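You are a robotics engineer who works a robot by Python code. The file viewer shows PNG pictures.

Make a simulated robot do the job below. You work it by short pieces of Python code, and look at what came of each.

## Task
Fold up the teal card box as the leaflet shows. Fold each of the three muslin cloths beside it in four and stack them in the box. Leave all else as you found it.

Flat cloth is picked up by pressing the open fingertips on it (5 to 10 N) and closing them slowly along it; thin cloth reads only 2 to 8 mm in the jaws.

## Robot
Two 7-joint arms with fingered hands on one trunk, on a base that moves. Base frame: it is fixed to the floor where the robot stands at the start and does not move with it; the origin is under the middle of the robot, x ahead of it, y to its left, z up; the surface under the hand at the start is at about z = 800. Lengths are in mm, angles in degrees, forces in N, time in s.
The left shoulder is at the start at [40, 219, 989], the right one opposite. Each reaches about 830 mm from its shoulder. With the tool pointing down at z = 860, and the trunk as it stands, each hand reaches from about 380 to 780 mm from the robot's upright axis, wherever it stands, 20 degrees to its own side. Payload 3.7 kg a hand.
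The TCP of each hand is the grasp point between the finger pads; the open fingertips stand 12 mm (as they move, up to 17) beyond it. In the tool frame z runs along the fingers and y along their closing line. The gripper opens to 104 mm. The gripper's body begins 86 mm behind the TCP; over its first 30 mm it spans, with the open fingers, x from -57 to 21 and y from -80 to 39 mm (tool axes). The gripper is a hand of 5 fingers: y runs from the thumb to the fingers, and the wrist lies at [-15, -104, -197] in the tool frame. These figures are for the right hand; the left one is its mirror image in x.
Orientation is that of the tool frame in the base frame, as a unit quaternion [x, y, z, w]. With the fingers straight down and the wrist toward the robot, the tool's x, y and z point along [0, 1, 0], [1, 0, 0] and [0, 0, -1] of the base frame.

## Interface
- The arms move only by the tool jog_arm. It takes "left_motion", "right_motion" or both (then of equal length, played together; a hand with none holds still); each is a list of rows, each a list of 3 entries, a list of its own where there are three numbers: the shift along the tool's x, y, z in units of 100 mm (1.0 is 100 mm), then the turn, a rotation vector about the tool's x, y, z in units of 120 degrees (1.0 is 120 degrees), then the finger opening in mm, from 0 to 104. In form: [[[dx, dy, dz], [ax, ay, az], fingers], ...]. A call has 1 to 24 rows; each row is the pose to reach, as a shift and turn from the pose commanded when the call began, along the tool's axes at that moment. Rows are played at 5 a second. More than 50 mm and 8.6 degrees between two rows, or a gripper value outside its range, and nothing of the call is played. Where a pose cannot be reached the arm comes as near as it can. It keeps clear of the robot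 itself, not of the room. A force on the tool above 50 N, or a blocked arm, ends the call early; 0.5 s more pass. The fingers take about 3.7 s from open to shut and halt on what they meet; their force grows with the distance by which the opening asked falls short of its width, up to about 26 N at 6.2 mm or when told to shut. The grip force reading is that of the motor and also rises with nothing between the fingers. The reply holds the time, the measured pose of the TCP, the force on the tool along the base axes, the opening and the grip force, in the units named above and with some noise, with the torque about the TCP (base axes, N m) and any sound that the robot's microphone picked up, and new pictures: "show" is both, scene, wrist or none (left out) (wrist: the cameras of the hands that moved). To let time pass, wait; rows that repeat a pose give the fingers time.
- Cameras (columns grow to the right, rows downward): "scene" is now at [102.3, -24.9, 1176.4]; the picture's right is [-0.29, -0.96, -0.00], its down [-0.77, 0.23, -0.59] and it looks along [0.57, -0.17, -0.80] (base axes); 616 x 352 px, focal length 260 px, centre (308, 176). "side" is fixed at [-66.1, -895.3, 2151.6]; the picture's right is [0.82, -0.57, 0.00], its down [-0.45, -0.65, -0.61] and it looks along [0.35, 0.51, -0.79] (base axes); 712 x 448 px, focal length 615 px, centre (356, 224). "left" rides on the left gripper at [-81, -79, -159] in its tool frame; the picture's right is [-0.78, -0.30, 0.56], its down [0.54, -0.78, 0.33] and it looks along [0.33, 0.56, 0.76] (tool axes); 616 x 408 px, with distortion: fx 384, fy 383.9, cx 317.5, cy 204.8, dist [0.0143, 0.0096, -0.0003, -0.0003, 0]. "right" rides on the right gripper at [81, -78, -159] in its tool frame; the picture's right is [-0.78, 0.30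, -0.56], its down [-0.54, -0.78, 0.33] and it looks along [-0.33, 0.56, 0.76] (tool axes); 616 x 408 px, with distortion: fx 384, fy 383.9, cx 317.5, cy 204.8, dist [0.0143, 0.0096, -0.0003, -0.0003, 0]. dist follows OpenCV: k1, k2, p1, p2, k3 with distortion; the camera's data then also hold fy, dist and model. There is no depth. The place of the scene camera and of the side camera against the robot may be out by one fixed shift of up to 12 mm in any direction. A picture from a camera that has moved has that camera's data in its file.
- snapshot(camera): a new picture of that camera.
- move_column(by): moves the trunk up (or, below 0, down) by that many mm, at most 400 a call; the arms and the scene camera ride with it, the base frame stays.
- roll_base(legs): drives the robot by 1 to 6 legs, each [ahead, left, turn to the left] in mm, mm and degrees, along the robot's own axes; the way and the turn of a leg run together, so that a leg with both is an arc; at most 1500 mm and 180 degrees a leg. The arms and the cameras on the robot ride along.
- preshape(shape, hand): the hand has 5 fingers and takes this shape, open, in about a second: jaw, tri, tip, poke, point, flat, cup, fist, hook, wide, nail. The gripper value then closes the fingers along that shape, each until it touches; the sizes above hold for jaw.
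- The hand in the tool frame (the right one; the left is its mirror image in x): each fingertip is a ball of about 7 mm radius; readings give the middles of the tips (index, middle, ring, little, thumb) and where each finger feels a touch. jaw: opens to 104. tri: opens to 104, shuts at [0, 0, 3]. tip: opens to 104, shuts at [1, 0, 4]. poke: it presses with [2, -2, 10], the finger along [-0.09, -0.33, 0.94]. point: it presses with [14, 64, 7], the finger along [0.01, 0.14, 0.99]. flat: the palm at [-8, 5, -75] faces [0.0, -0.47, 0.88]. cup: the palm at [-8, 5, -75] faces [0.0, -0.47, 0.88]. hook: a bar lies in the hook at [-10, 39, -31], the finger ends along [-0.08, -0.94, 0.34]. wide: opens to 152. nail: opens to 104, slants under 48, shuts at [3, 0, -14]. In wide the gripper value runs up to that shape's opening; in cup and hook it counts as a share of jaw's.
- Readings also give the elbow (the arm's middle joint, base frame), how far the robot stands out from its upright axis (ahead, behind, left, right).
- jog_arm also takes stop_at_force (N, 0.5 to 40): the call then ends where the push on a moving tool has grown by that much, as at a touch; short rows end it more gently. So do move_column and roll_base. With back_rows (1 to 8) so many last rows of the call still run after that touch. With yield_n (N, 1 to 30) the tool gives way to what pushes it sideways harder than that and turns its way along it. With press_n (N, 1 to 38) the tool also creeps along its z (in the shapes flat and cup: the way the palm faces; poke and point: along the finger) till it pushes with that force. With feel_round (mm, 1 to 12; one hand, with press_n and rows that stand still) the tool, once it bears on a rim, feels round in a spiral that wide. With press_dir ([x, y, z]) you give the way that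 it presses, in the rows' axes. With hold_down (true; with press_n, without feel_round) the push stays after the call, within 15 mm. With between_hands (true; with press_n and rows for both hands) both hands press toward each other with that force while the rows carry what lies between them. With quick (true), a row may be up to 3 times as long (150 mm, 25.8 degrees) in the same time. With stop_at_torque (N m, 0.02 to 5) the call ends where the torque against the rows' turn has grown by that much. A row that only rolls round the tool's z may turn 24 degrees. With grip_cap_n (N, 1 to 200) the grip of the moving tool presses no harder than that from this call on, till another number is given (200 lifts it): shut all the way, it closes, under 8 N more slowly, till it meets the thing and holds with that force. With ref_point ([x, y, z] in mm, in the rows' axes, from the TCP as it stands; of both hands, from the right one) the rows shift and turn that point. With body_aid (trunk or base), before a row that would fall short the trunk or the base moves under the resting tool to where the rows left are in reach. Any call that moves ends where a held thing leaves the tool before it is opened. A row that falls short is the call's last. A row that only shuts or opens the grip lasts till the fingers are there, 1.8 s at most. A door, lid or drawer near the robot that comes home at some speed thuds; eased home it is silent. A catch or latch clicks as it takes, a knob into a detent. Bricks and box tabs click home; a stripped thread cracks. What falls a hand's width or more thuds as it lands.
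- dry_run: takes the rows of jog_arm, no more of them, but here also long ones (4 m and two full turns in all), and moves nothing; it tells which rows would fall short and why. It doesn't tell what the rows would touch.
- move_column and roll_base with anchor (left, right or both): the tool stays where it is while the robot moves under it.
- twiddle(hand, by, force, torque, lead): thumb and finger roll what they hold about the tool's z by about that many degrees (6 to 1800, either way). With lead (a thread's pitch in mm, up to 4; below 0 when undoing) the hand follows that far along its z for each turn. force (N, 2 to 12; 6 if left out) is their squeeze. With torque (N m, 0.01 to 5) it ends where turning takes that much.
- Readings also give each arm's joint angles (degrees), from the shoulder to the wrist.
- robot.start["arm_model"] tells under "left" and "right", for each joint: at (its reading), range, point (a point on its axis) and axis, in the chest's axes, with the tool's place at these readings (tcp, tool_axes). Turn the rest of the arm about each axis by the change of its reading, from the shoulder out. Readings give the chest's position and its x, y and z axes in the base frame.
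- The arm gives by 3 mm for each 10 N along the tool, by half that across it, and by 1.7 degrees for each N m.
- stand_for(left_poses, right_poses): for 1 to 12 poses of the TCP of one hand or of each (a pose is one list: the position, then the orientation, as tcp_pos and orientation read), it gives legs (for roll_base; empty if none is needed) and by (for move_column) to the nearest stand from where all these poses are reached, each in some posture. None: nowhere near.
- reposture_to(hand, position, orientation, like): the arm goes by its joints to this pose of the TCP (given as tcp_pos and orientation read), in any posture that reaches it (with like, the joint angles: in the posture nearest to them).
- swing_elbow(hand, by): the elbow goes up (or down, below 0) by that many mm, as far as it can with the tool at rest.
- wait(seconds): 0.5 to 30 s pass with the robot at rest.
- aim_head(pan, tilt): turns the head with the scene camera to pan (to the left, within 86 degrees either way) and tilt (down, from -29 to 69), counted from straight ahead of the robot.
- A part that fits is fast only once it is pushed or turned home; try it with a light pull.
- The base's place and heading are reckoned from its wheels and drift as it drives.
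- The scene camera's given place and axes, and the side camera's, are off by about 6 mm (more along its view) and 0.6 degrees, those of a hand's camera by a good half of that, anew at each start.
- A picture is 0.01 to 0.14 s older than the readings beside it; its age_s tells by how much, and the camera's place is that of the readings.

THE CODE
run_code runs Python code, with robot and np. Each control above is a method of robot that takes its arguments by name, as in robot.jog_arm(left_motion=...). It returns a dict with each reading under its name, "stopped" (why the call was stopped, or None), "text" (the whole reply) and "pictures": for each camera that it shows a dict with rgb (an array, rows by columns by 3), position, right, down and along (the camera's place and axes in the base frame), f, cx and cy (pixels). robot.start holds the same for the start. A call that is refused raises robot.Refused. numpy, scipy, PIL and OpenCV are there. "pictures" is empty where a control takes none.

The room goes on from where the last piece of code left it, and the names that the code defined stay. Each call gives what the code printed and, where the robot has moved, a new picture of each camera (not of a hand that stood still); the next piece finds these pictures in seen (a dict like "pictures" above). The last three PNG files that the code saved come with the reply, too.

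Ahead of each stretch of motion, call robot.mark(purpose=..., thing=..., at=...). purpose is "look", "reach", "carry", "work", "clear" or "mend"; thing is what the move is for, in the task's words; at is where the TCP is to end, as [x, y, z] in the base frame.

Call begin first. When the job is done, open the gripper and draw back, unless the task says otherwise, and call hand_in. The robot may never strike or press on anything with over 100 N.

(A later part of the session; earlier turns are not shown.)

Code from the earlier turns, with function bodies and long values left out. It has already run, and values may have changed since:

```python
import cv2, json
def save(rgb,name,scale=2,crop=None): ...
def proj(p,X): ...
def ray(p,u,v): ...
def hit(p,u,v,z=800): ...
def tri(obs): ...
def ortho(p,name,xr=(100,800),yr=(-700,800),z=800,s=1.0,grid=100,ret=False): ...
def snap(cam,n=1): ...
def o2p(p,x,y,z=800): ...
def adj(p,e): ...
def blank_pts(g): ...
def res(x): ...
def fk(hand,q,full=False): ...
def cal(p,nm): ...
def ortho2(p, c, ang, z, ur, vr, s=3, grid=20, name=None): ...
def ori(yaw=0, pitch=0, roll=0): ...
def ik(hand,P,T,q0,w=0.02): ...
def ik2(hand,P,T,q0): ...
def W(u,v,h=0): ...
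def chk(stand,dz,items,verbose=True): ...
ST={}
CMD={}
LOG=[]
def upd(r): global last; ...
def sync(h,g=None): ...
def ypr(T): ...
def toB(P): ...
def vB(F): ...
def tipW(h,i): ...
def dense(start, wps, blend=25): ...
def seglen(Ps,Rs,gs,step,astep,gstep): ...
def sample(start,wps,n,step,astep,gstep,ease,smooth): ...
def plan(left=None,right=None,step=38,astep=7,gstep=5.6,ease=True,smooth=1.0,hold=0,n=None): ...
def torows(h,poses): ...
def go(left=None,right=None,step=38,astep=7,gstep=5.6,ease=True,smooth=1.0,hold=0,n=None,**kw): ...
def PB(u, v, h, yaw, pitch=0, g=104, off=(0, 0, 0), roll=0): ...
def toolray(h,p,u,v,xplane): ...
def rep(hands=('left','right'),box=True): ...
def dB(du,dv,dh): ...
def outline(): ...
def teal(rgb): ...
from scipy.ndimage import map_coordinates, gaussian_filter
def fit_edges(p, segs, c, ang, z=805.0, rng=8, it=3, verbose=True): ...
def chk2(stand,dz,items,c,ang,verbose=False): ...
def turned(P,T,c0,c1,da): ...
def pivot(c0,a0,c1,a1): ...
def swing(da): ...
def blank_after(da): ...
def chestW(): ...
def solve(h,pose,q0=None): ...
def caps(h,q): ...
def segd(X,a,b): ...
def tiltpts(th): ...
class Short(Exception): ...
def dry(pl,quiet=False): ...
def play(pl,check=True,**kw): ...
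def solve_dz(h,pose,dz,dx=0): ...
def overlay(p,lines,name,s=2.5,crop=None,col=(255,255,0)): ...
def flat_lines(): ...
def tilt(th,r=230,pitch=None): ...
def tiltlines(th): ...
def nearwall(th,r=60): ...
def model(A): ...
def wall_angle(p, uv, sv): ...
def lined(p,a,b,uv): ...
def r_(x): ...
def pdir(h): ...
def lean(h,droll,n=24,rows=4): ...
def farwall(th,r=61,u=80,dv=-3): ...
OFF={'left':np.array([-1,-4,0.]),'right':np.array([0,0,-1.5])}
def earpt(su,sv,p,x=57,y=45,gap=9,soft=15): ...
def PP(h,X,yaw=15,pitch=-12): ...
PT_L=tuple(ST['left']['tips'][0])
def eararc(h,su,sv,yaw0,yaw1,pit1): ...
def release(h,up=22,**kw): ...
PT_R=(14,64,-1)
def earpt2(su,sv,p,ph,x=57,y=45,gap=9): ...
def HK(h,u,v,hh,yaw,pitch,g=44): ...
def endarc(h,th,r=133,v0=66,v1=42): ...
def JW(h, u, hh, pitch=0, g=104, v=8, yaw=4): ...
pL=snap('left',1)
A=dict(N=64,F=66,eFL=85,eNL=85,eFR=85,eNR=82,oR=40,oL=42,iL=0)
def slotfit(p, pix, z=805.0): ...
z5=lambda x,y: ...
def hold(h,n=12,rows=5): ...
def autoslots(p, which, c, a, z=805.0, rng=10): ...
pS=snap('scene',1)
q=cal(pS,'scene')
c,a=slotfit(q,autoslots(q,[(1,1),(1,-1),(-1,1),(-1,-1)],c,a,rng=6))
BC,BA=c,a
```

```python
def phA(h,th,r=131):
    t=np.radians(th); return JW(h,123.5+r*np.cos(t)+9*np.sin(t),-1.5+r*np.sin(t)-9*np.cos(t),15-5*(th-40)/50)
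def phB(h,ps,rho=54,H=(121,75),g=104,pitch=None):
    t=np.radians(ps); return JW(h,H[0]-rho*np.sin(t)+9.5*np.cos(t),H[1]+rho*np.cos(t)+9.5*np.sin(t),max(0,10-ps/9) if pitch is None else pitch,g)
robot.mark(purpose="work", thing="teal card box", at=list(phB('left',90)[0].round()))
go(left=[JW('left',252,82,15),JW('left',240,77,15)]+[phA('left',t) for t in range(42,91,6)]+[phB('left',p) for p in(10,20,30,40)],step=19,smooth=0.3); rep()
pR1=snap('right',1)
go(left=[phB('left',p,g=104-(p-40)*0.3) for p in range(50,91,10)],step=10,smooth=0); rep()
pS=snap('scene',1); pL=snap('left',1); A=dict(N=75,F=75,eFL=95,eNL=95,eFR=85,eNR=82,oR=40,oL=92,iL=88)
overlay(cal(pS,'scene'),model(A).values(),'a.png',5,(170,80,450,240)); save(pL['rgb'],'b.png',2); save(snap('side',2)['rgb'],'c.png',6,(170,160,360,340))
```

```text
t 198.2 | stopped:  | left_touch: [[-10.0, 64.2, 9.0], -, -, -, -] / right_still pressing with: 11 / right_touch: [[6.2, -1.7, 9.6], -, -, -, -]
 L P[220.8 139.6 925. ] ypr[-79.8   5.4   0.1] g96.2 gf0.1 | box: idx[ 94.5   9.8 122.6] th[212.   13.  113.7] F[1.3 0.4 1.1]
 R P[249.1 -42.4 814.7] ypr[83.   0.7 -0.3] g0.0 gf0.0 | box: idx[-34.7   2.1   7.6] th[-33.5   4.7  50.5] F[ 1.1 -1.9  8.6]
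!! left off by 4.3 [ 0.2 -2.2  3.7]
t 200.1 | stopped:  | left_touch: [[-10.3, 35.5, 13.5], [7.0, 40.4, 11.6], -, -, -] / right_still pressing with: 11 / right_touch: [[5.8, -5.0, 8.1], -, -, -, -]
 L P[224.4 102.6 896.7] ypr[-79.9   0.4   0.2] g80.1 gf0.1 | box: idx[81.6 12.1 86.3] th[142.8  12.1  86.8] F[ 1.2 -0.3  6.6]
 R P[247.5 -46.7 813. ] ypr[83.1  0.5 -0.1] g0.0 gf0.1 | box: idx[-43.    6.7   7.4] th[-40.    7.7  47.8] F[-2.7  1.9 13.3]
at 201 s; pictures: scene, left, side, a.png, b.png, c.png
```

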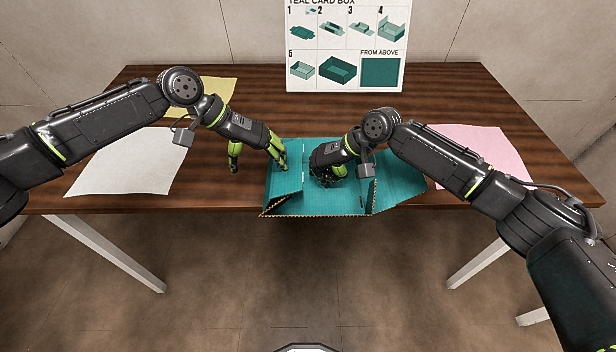

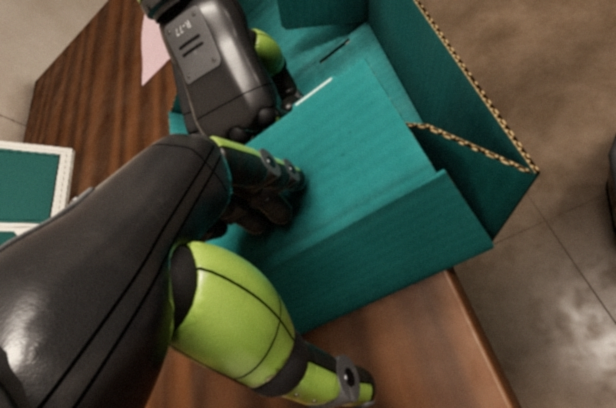

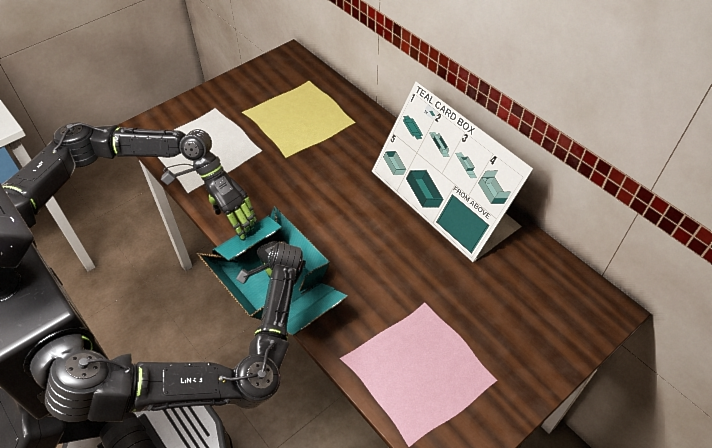

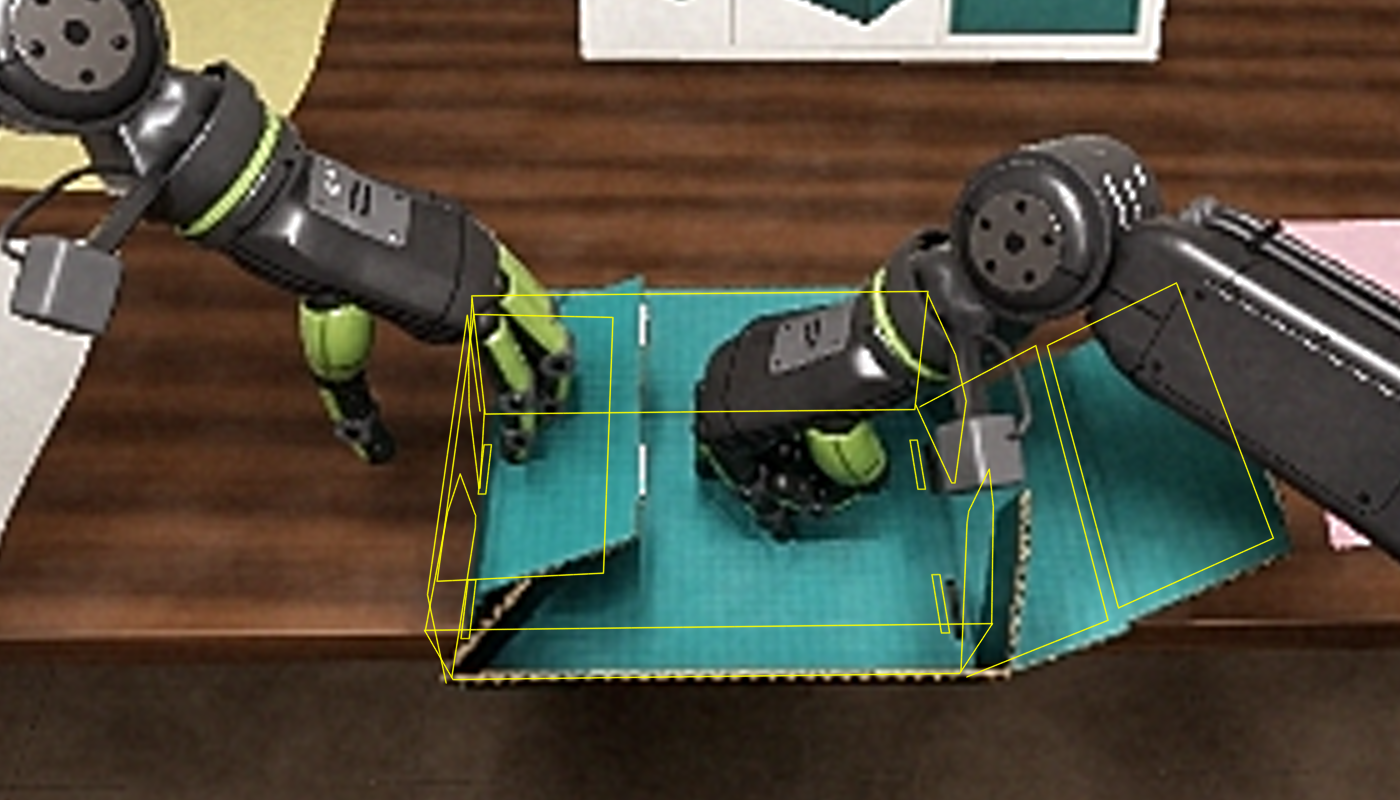

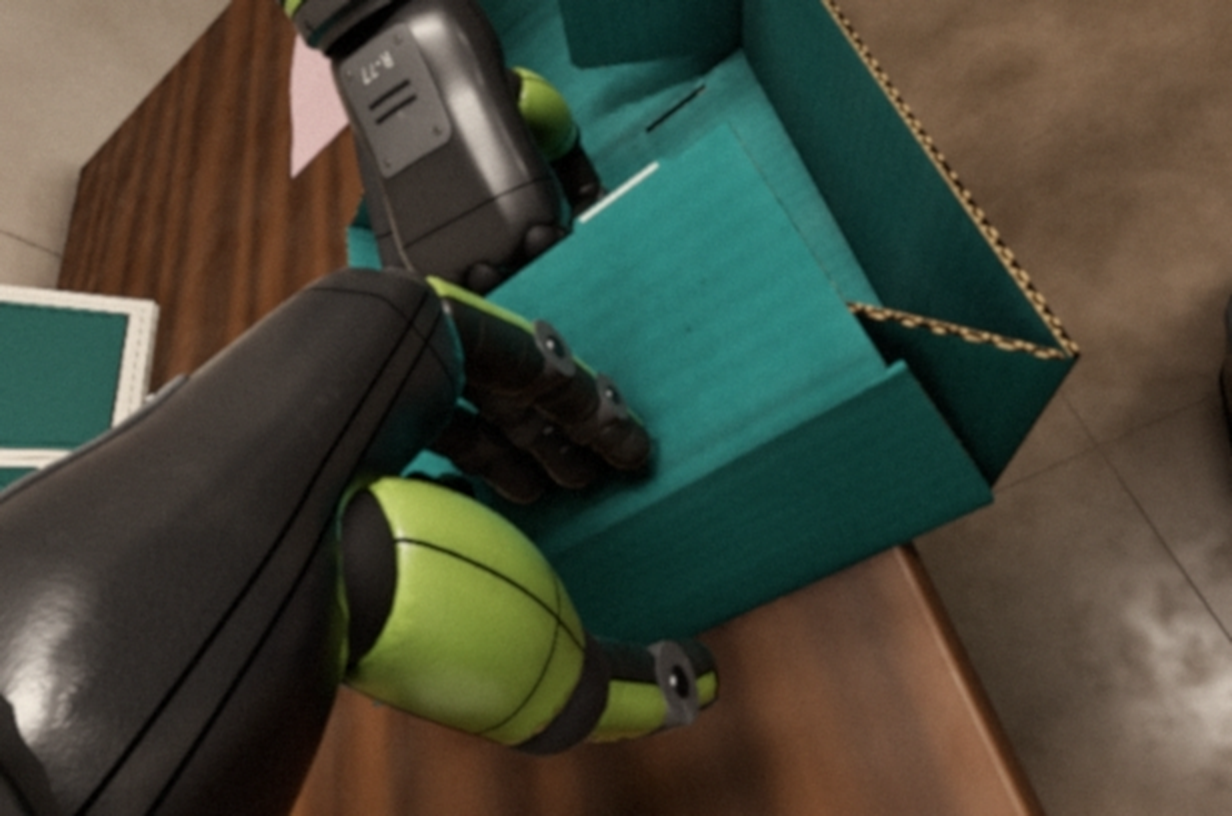

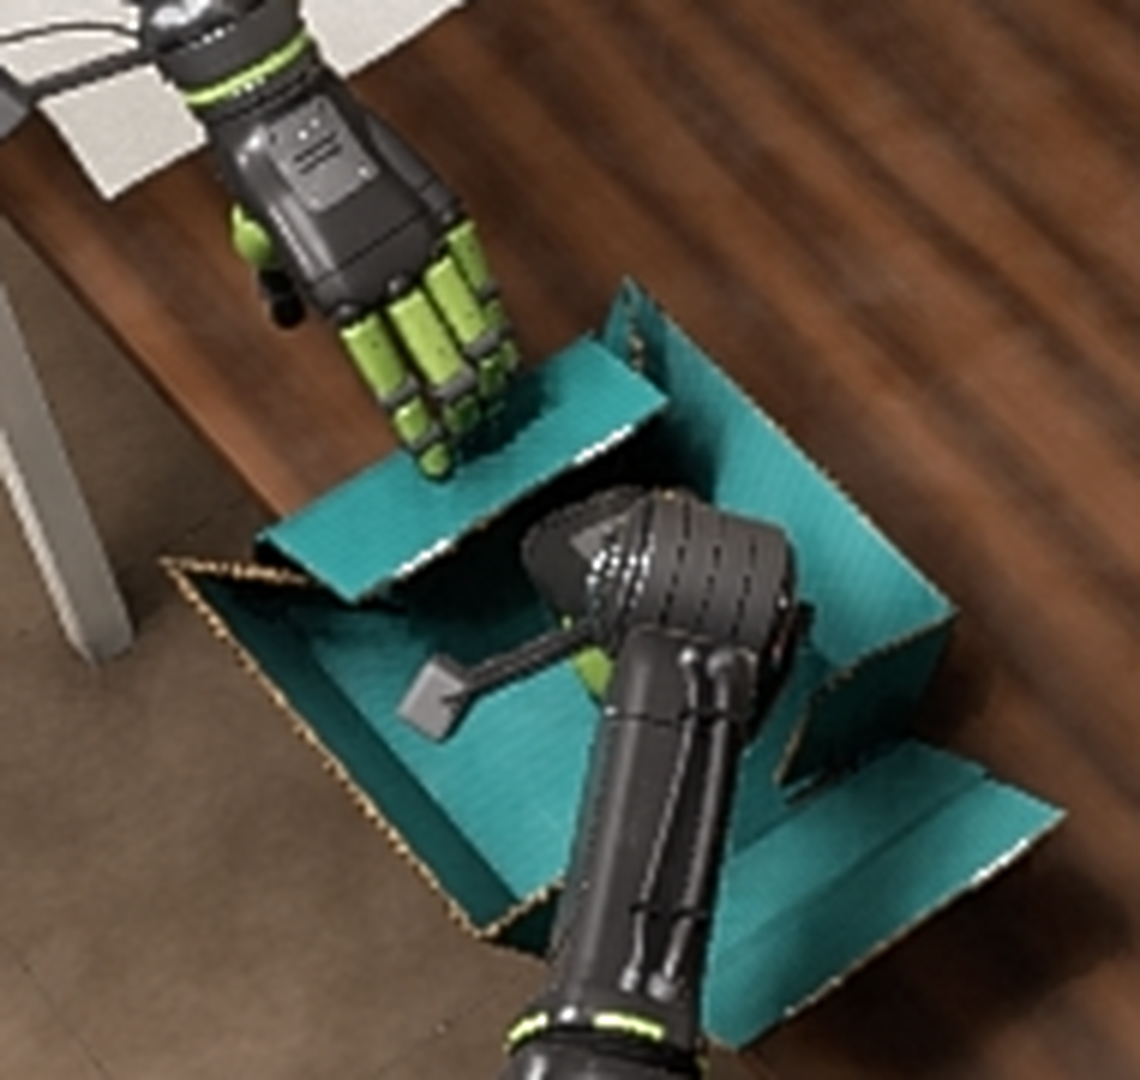

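```python
print(ST['left']['tips'],CMD['left'][2])
for t in LOG[-3:]: print([l for l in t.split('\n') if l.startswith(('t:','left_grip_w','left_fingertips'))])
q=cal(pS,'scene'); c,a=slotfit(q,autoslots(q,[(-1,1),(-1,-1)],BC+dB(-8,0,0)[:2],BA,rng=5))
pR=snap('right',1); save(pR['rgb'],'b.png',2)
pD=cal(snap('side',2),'side')
z6=lambda x,y:(170+x/6,160+y/6)
for nm,o in {'flap near tip':[(q,*z5(637,540)),(pD,*z6(352,598)),(pL,731/2,125/2)],'flap far tip':[(q,*z5(640,276)),(pD,*z6(666,400))],'outer top near':[(pD,*z6(256,538)),(pL,903/2,362/2)],'nearwall top L':[(q,*z5(455,680)),(pD,*z6(165,563)),(pL,1076/2,353/2)],'nearwall top R':[(q,*z5(1008,675)),(pD,*z6(480,937))],'farwall top R':[(pD,*z6(955,608))]*1}.items():
    if len(o)>1: X,e=tri(o); print(nm,toB(X),e)
print('E0 near corner',toB(hit(pL,992/2,500/2,803)))
```

```text
[[ -6.   33.2   5.6]
 [ 11.4  39.9   3.9]
 [ 28.   44.4   2. ]
 [ 43.2  43.  -12.9]
 [ -1.4 -27.9   4.7]] 89.0
['t: 195.2', 'left_grip_width: 96.4', 'left_fingertips: [[-5.8, 57.5, 2.8], [10.4, 58.5, 3.5], [27.1, 60.2, -0.8], [43.2, 56.4, -19.0], [0.1, -60.2, 0.6]]']
['t: 198.2', 'left_grip_width: 96.2', 'left_fingertips: [[-5.8, 57.5, 2.8], [11.3, 58.5, 2.9], [27.1, 60.2, -0.8], [43.2, 56.4, -19.0], [0.1, -60.2, 0.6]]']
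['t: 200.1', 'left_grip_width: 80.1', 'left_fingertips: [[-6.0, 33.2, 5.6], [11.4, 39.9, 3.9], [28.0, 44.4, 2.0], [43.2, 43.0, -12.9], [-1.4, -27.9, 4.7]]']
slotfit [242.7 -18.8] 95.17 res 0.0
flap near tip [22.8 78.  98.3] [np.float64(7.0), np.float64(5.7), np.float64(5.8)]
flap far tip [ 26.4 -84.5  94. ] [np.float64(6.8), np.float64(6.8)]
outer top near [90.6 84.8 67.3] [np.float64(2.6), np.float64(2.6)]
nearwall top L [107.5 120.2  59.8] [np.float64(2.4), np.float64(3.0), np.float64(4.6)]
nearwall top R [-126.7  122.1   57.8] [np.float64(0.4), np.float64(0.4)]
E0 near corner [109.9  80.5  -2. ]
at 201 s; pictures: b.png
```

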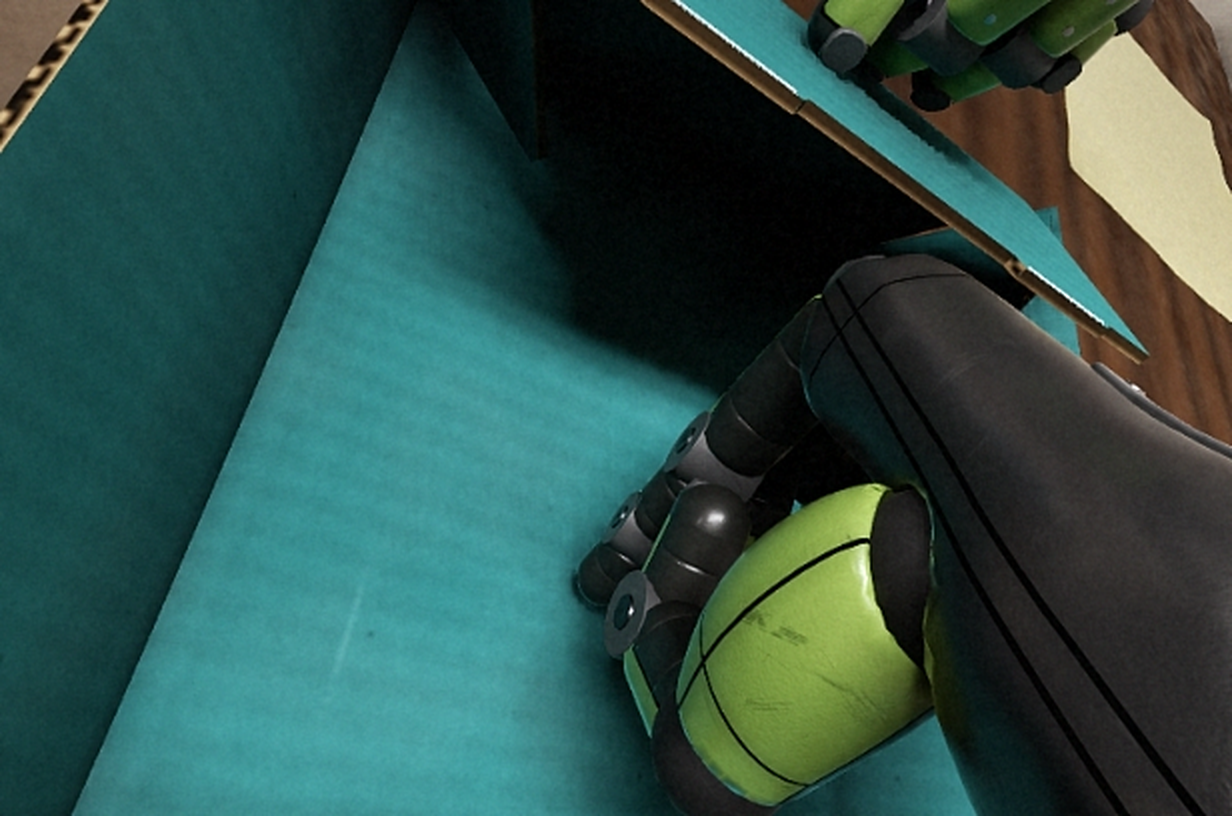

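```python
robot.mark(purpose="mend", thing="teal card box", at=list(W(-45,0,30).round()))
release('right',26); rep(); print(ST['left']['tips'])
pS=snap('scene',2); q=cal(pS,'scene'); c,a=slotfit(q,autoslots(q,[(-1,1),(-1,-1)],c,a,rng=5))
pL=snap('left',2); pD=cal(snap('side',2),'side'); pR=snap('right',1)
BC,BA=np.array(c),95.6
A=dict(N=59,F=64,eFL=125,eNL=130,eFR=85,eNR=82,oR=40,oL=108,iL=52)
overlay(q,model(A).values(),'a.png',5,(170,80,450,240)); overlay(pL,model(A).values(),'b.png',2); overlay(pR,model(A).values(),'c.png',2)
```

```text
t 201.9 | stopped:  | left_touch: [[-10.0, 55.2, 10.8], [6.4, 53.4, 11.8], -, -, -]
 L P[225.  104.4 894.5] ypr[-80.    0.1  -0. ] g87.6 gf0.1 | box: idx[67.   9.9 85.1] th[169.1  11.1  87.3] F[1.2 0.5 4.4]
 R P[247.5 -46.  831.8] ypr[83.2  0.2 -0.1] g0.0 gf0.0 | box: idx[-33.1   1.8  22.3] th[-37.    7.9  68.1] F[-0.6 -0.1 -0.2]
[[ -5.7  49.6   4.5]
 [  9.7  52.    4.3]
 [ 28.4  52.3  -0.2]
 [ 43.5  51.9 -15.5]
 [  0.6 -52.3   2.1]]
slotfit [242.8 -18.6] 95.48 res 0.3
at 202 s; pictures: scene, right, left, side, a.png, b.png, c.png
```

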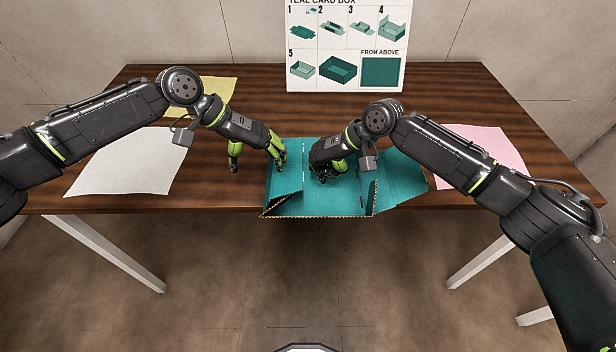

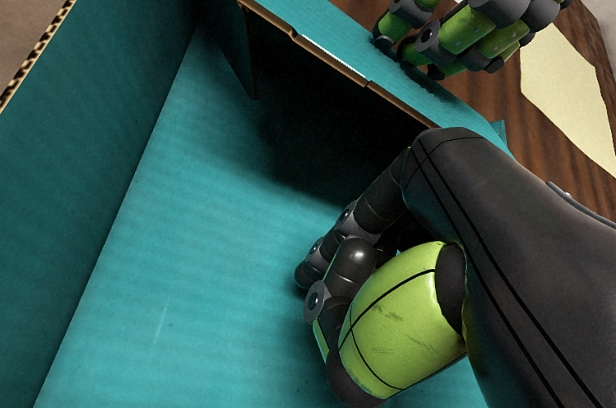

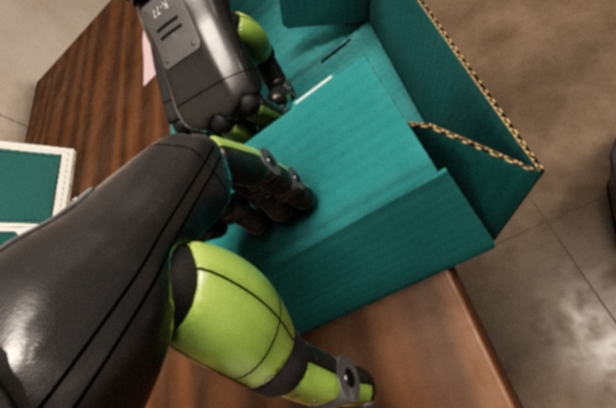

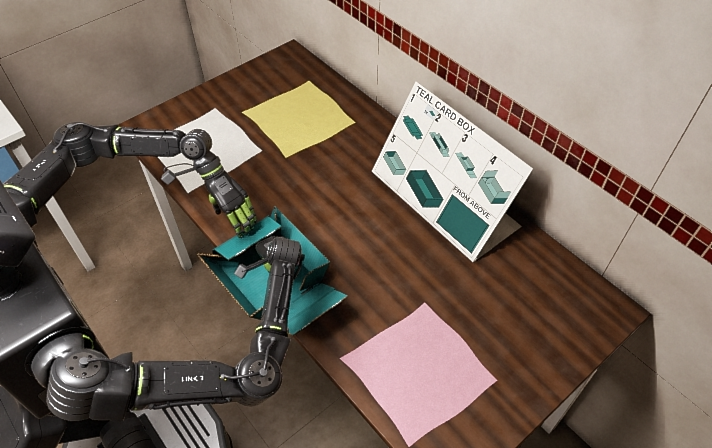

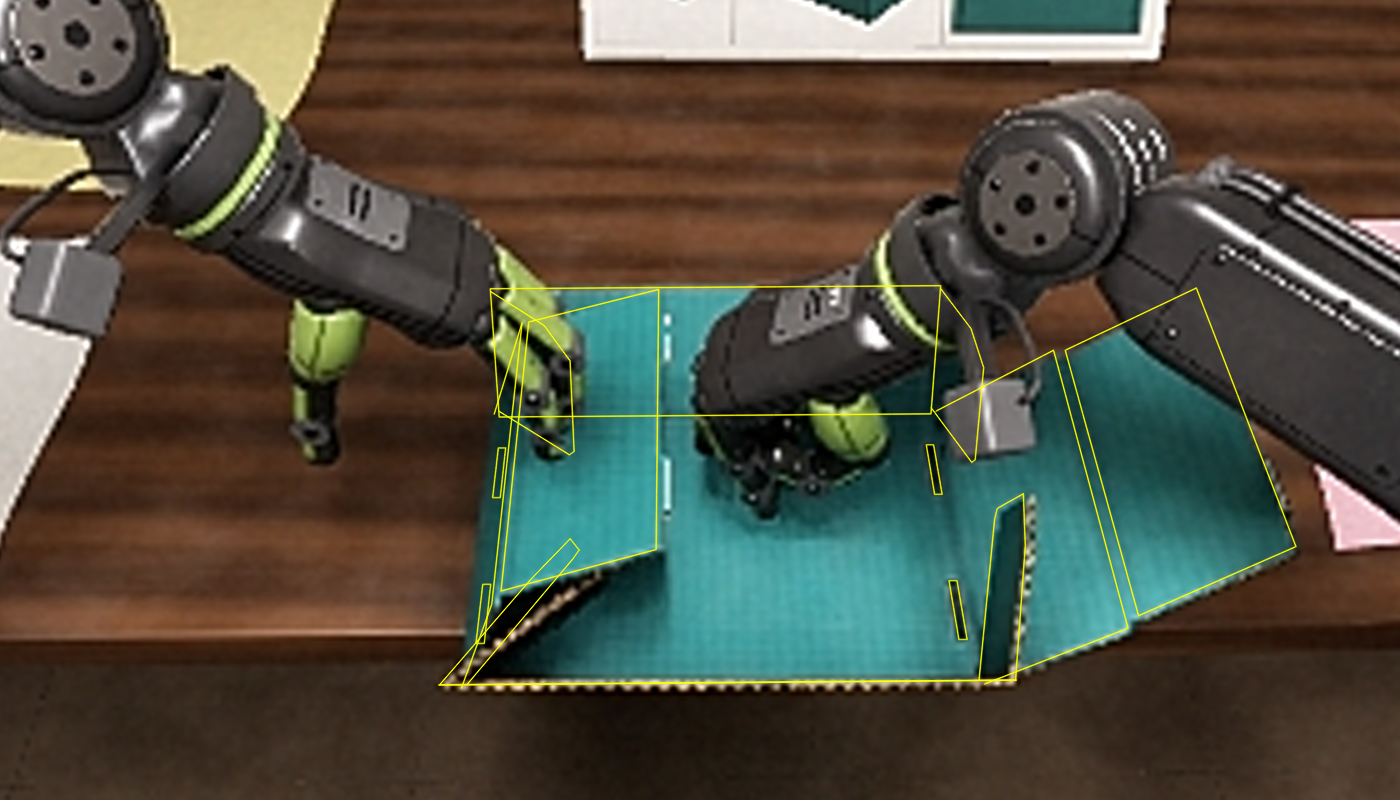

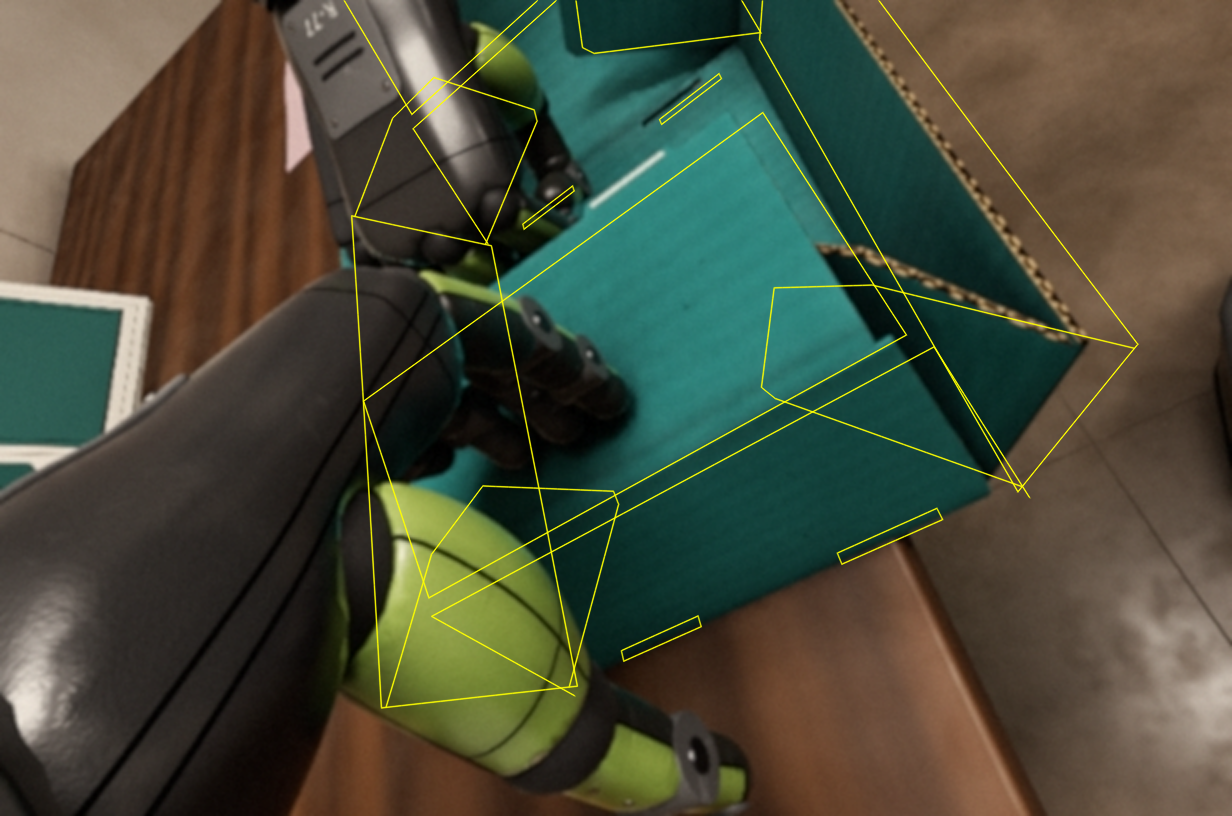

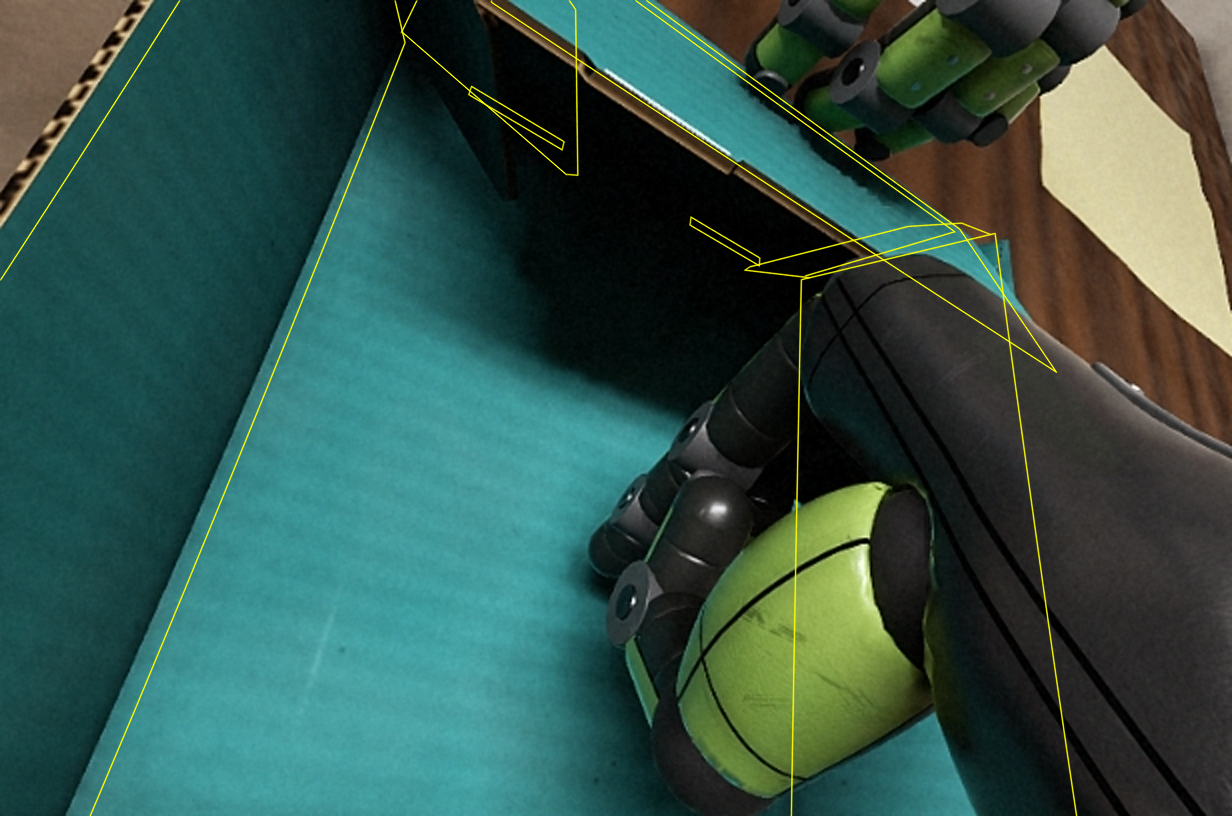

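```python
import inspect
ps=cal(snap('scene',3),'scene'); pl_=cal(snap('left',3),'left'); pr_=cal(snap('right',3),'right')
save(ps['rgb'],'a.png',5,(170,80,450,240)); save(pl_['rgb'],'b.png',2); save(pr_['rgb'],'c.png',2)
rep()
print(PT_L,PT_R)
```

```text
t 201.9 | stopped:  | left_touch: [[-10.0, 55.2, 10.8], [6.4, 53.4, 11.8], -, -, -]
 L P[225.  104.4 894.5] ypr[-80.    0.1  -0. ] g87.6 gf0.1 | box: idx[74.2  7.6 85.1] th[176.3   9.1  87.3] F[1.2 0.5 4.4]
 R P[247.5 -46.  831.8] ypr[83.2  0.2 -0.1] g0.0 gf0.0 | box: idx[-25.8  -0.8  22.3] th[-29.7   5.3  68.1] F[-0.6 -0.1 -0.2]
(np.float64(-14.2), np.float64(61.5), np.float64(-0.1)) (14, 64, -1)
at 202 s; pictures: a.png, b.png, c.png
```

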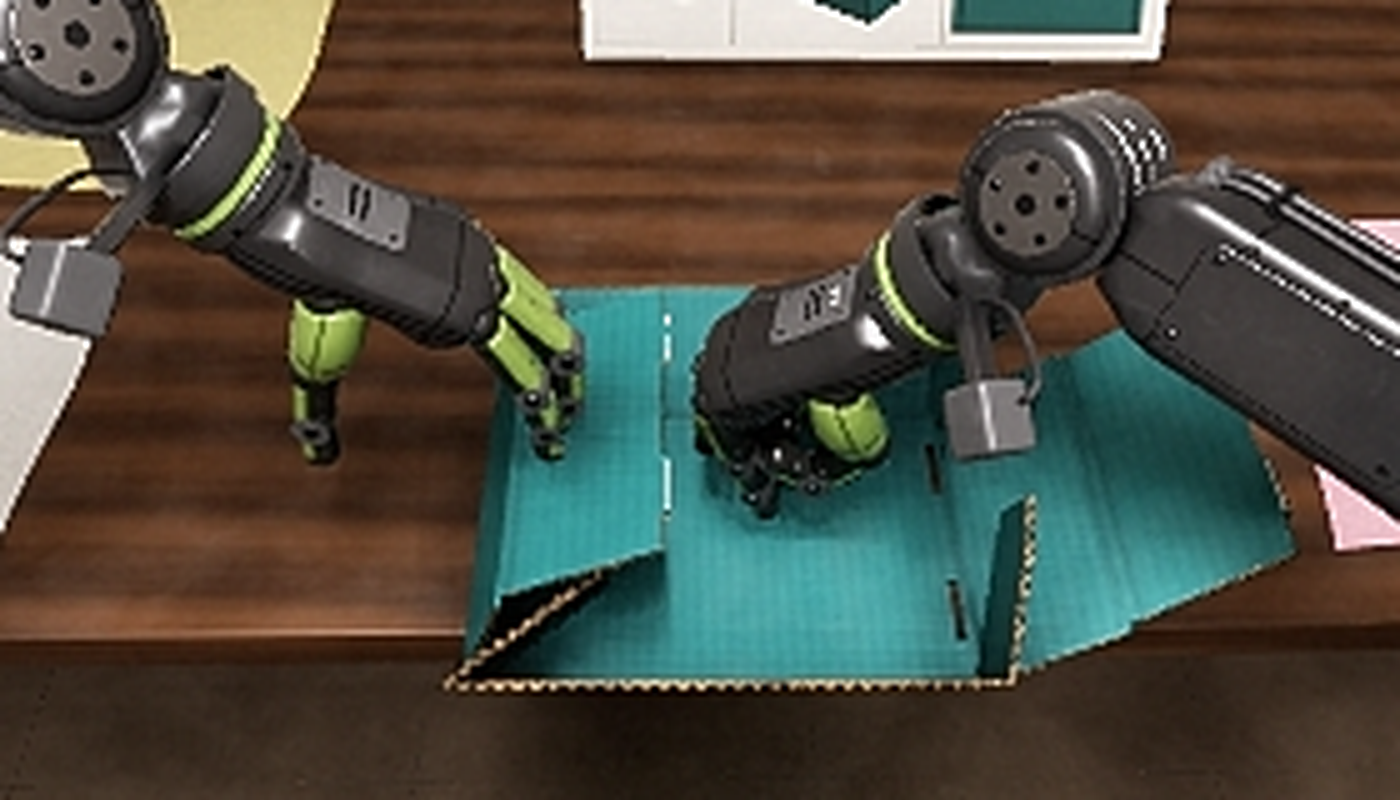

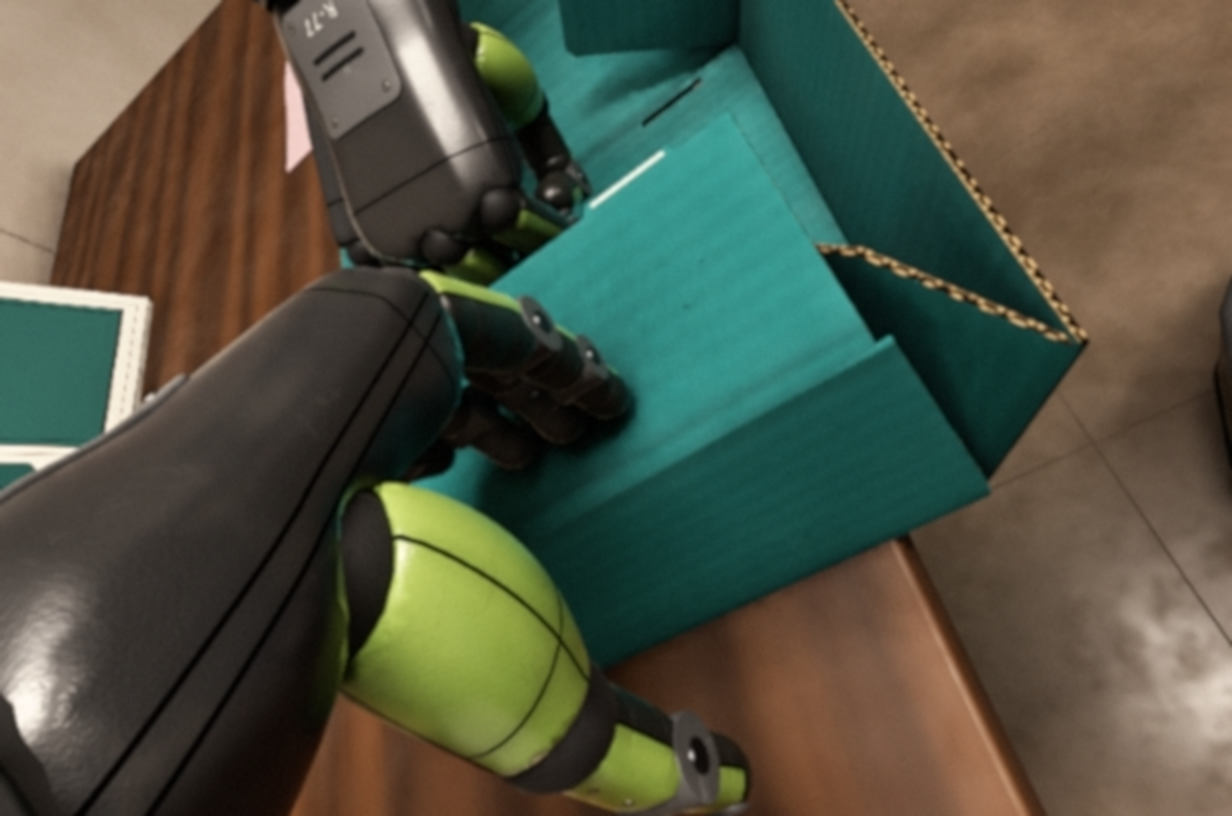

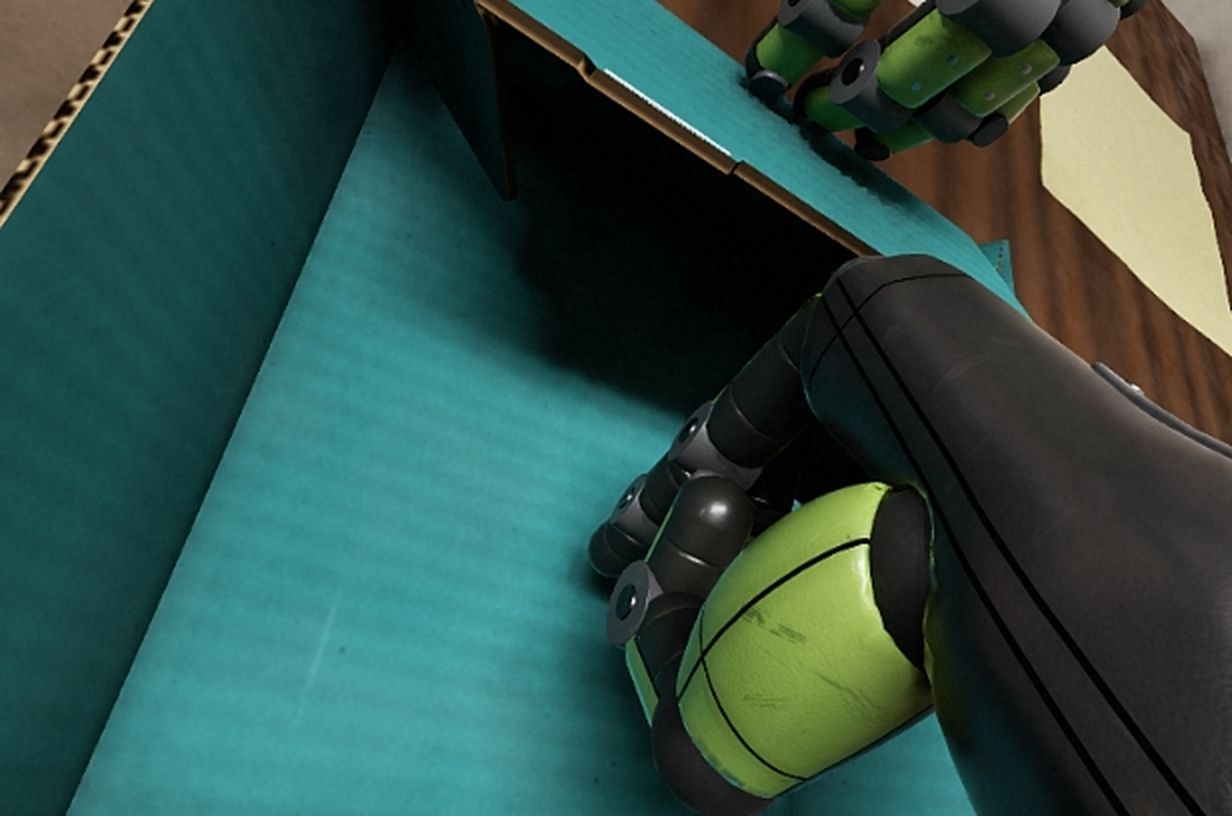

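```python
A=dict(N=59,F=64,eNL=130,eFL=130,eNR=83,eFR=83,oL=109,iL=55,oR=40,iR=0)
L=list(model(A).values())
overlay(ps,L,'a.png',5,(170,80,450,240)); overlay(pl_,L,'b.png',2); overlay(pr_,L,'c.png',2)
print(CMD['left'][0],ST['left']['P'],BC,BA)
```

```text
[224.2 104.8 893. ] [225.  104.4 894.5] [242.8 -18.6] 95.6
at 202 s; pictures: a.png, b.png, c.png
```

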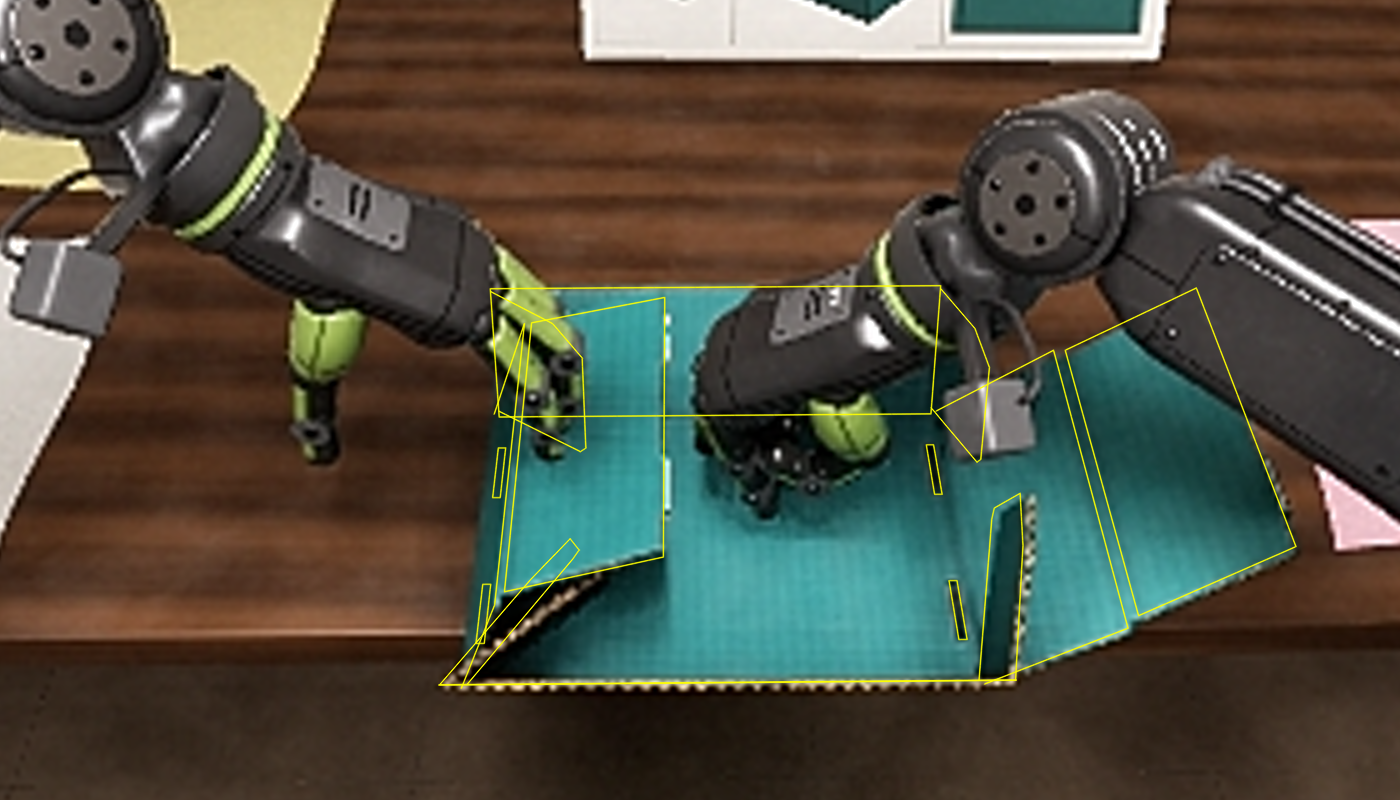

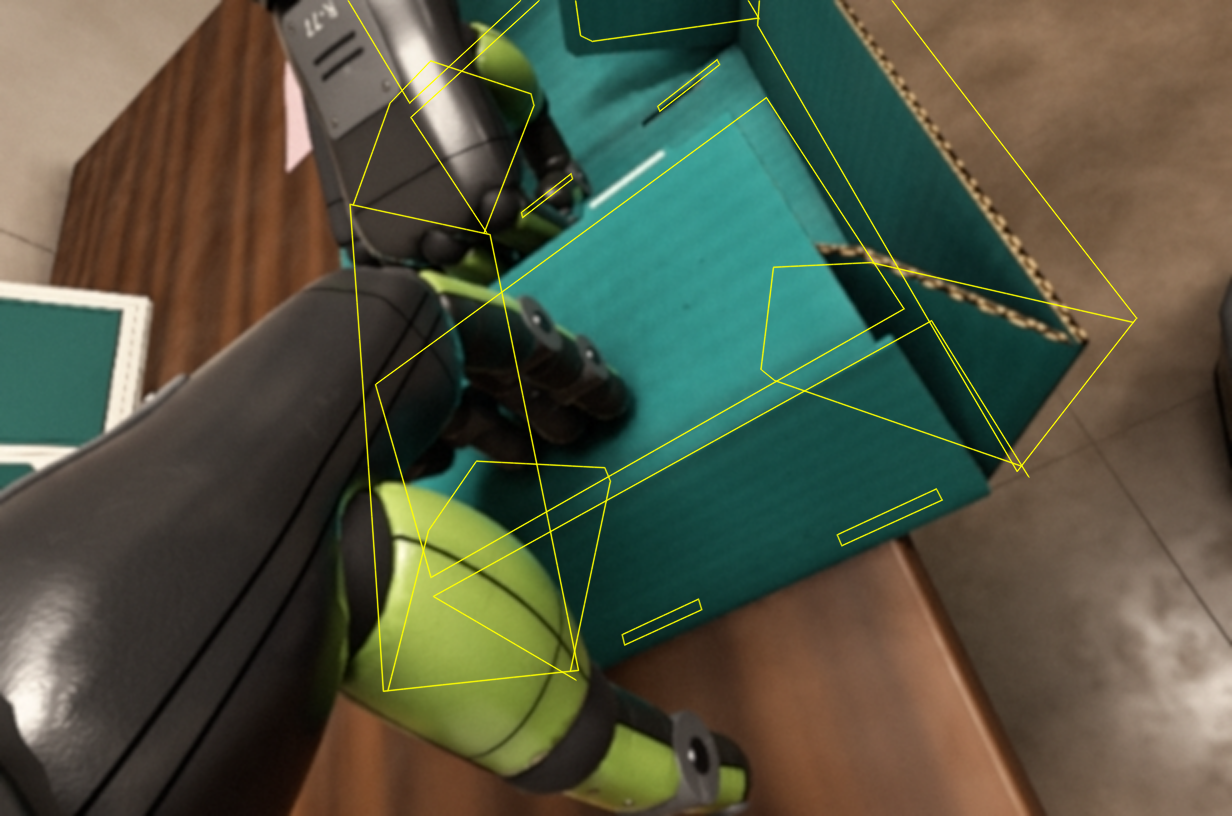

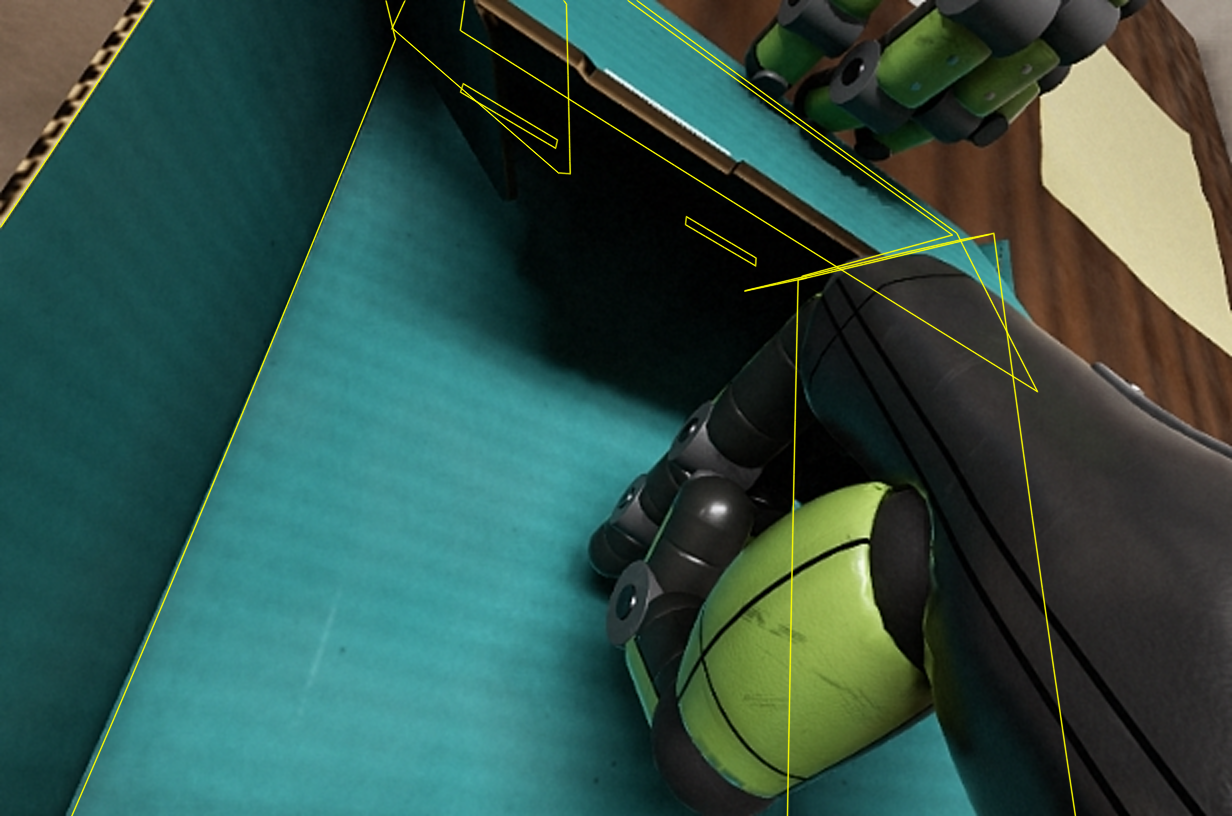

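```python
T_=[[tipW('left',i)] for i in range(5)]+[[tipW('right',0)]]
overlay(ps,T_,'a.png',8,(215,130,335,200)); overlay(pr_,T_,'b.png',4,(330,0,560,120)); overlay(pl_,T_,'c.png',3,(180,120,420,408))
print([toB(t[0]) for t in T_])
```

```text
[array([74.2,  7.6, 85.1]), array([73. , -7.9, 85.3]), array([ 74.1, -26.6,  89.8]), array([ 75.7, -41.6, 105.1]), array([176.3,   9.1,  87.3]), array([-25.8,  -0.8,  22.3])]
at 202 s; pictures: a.png, b.png, c.png
```

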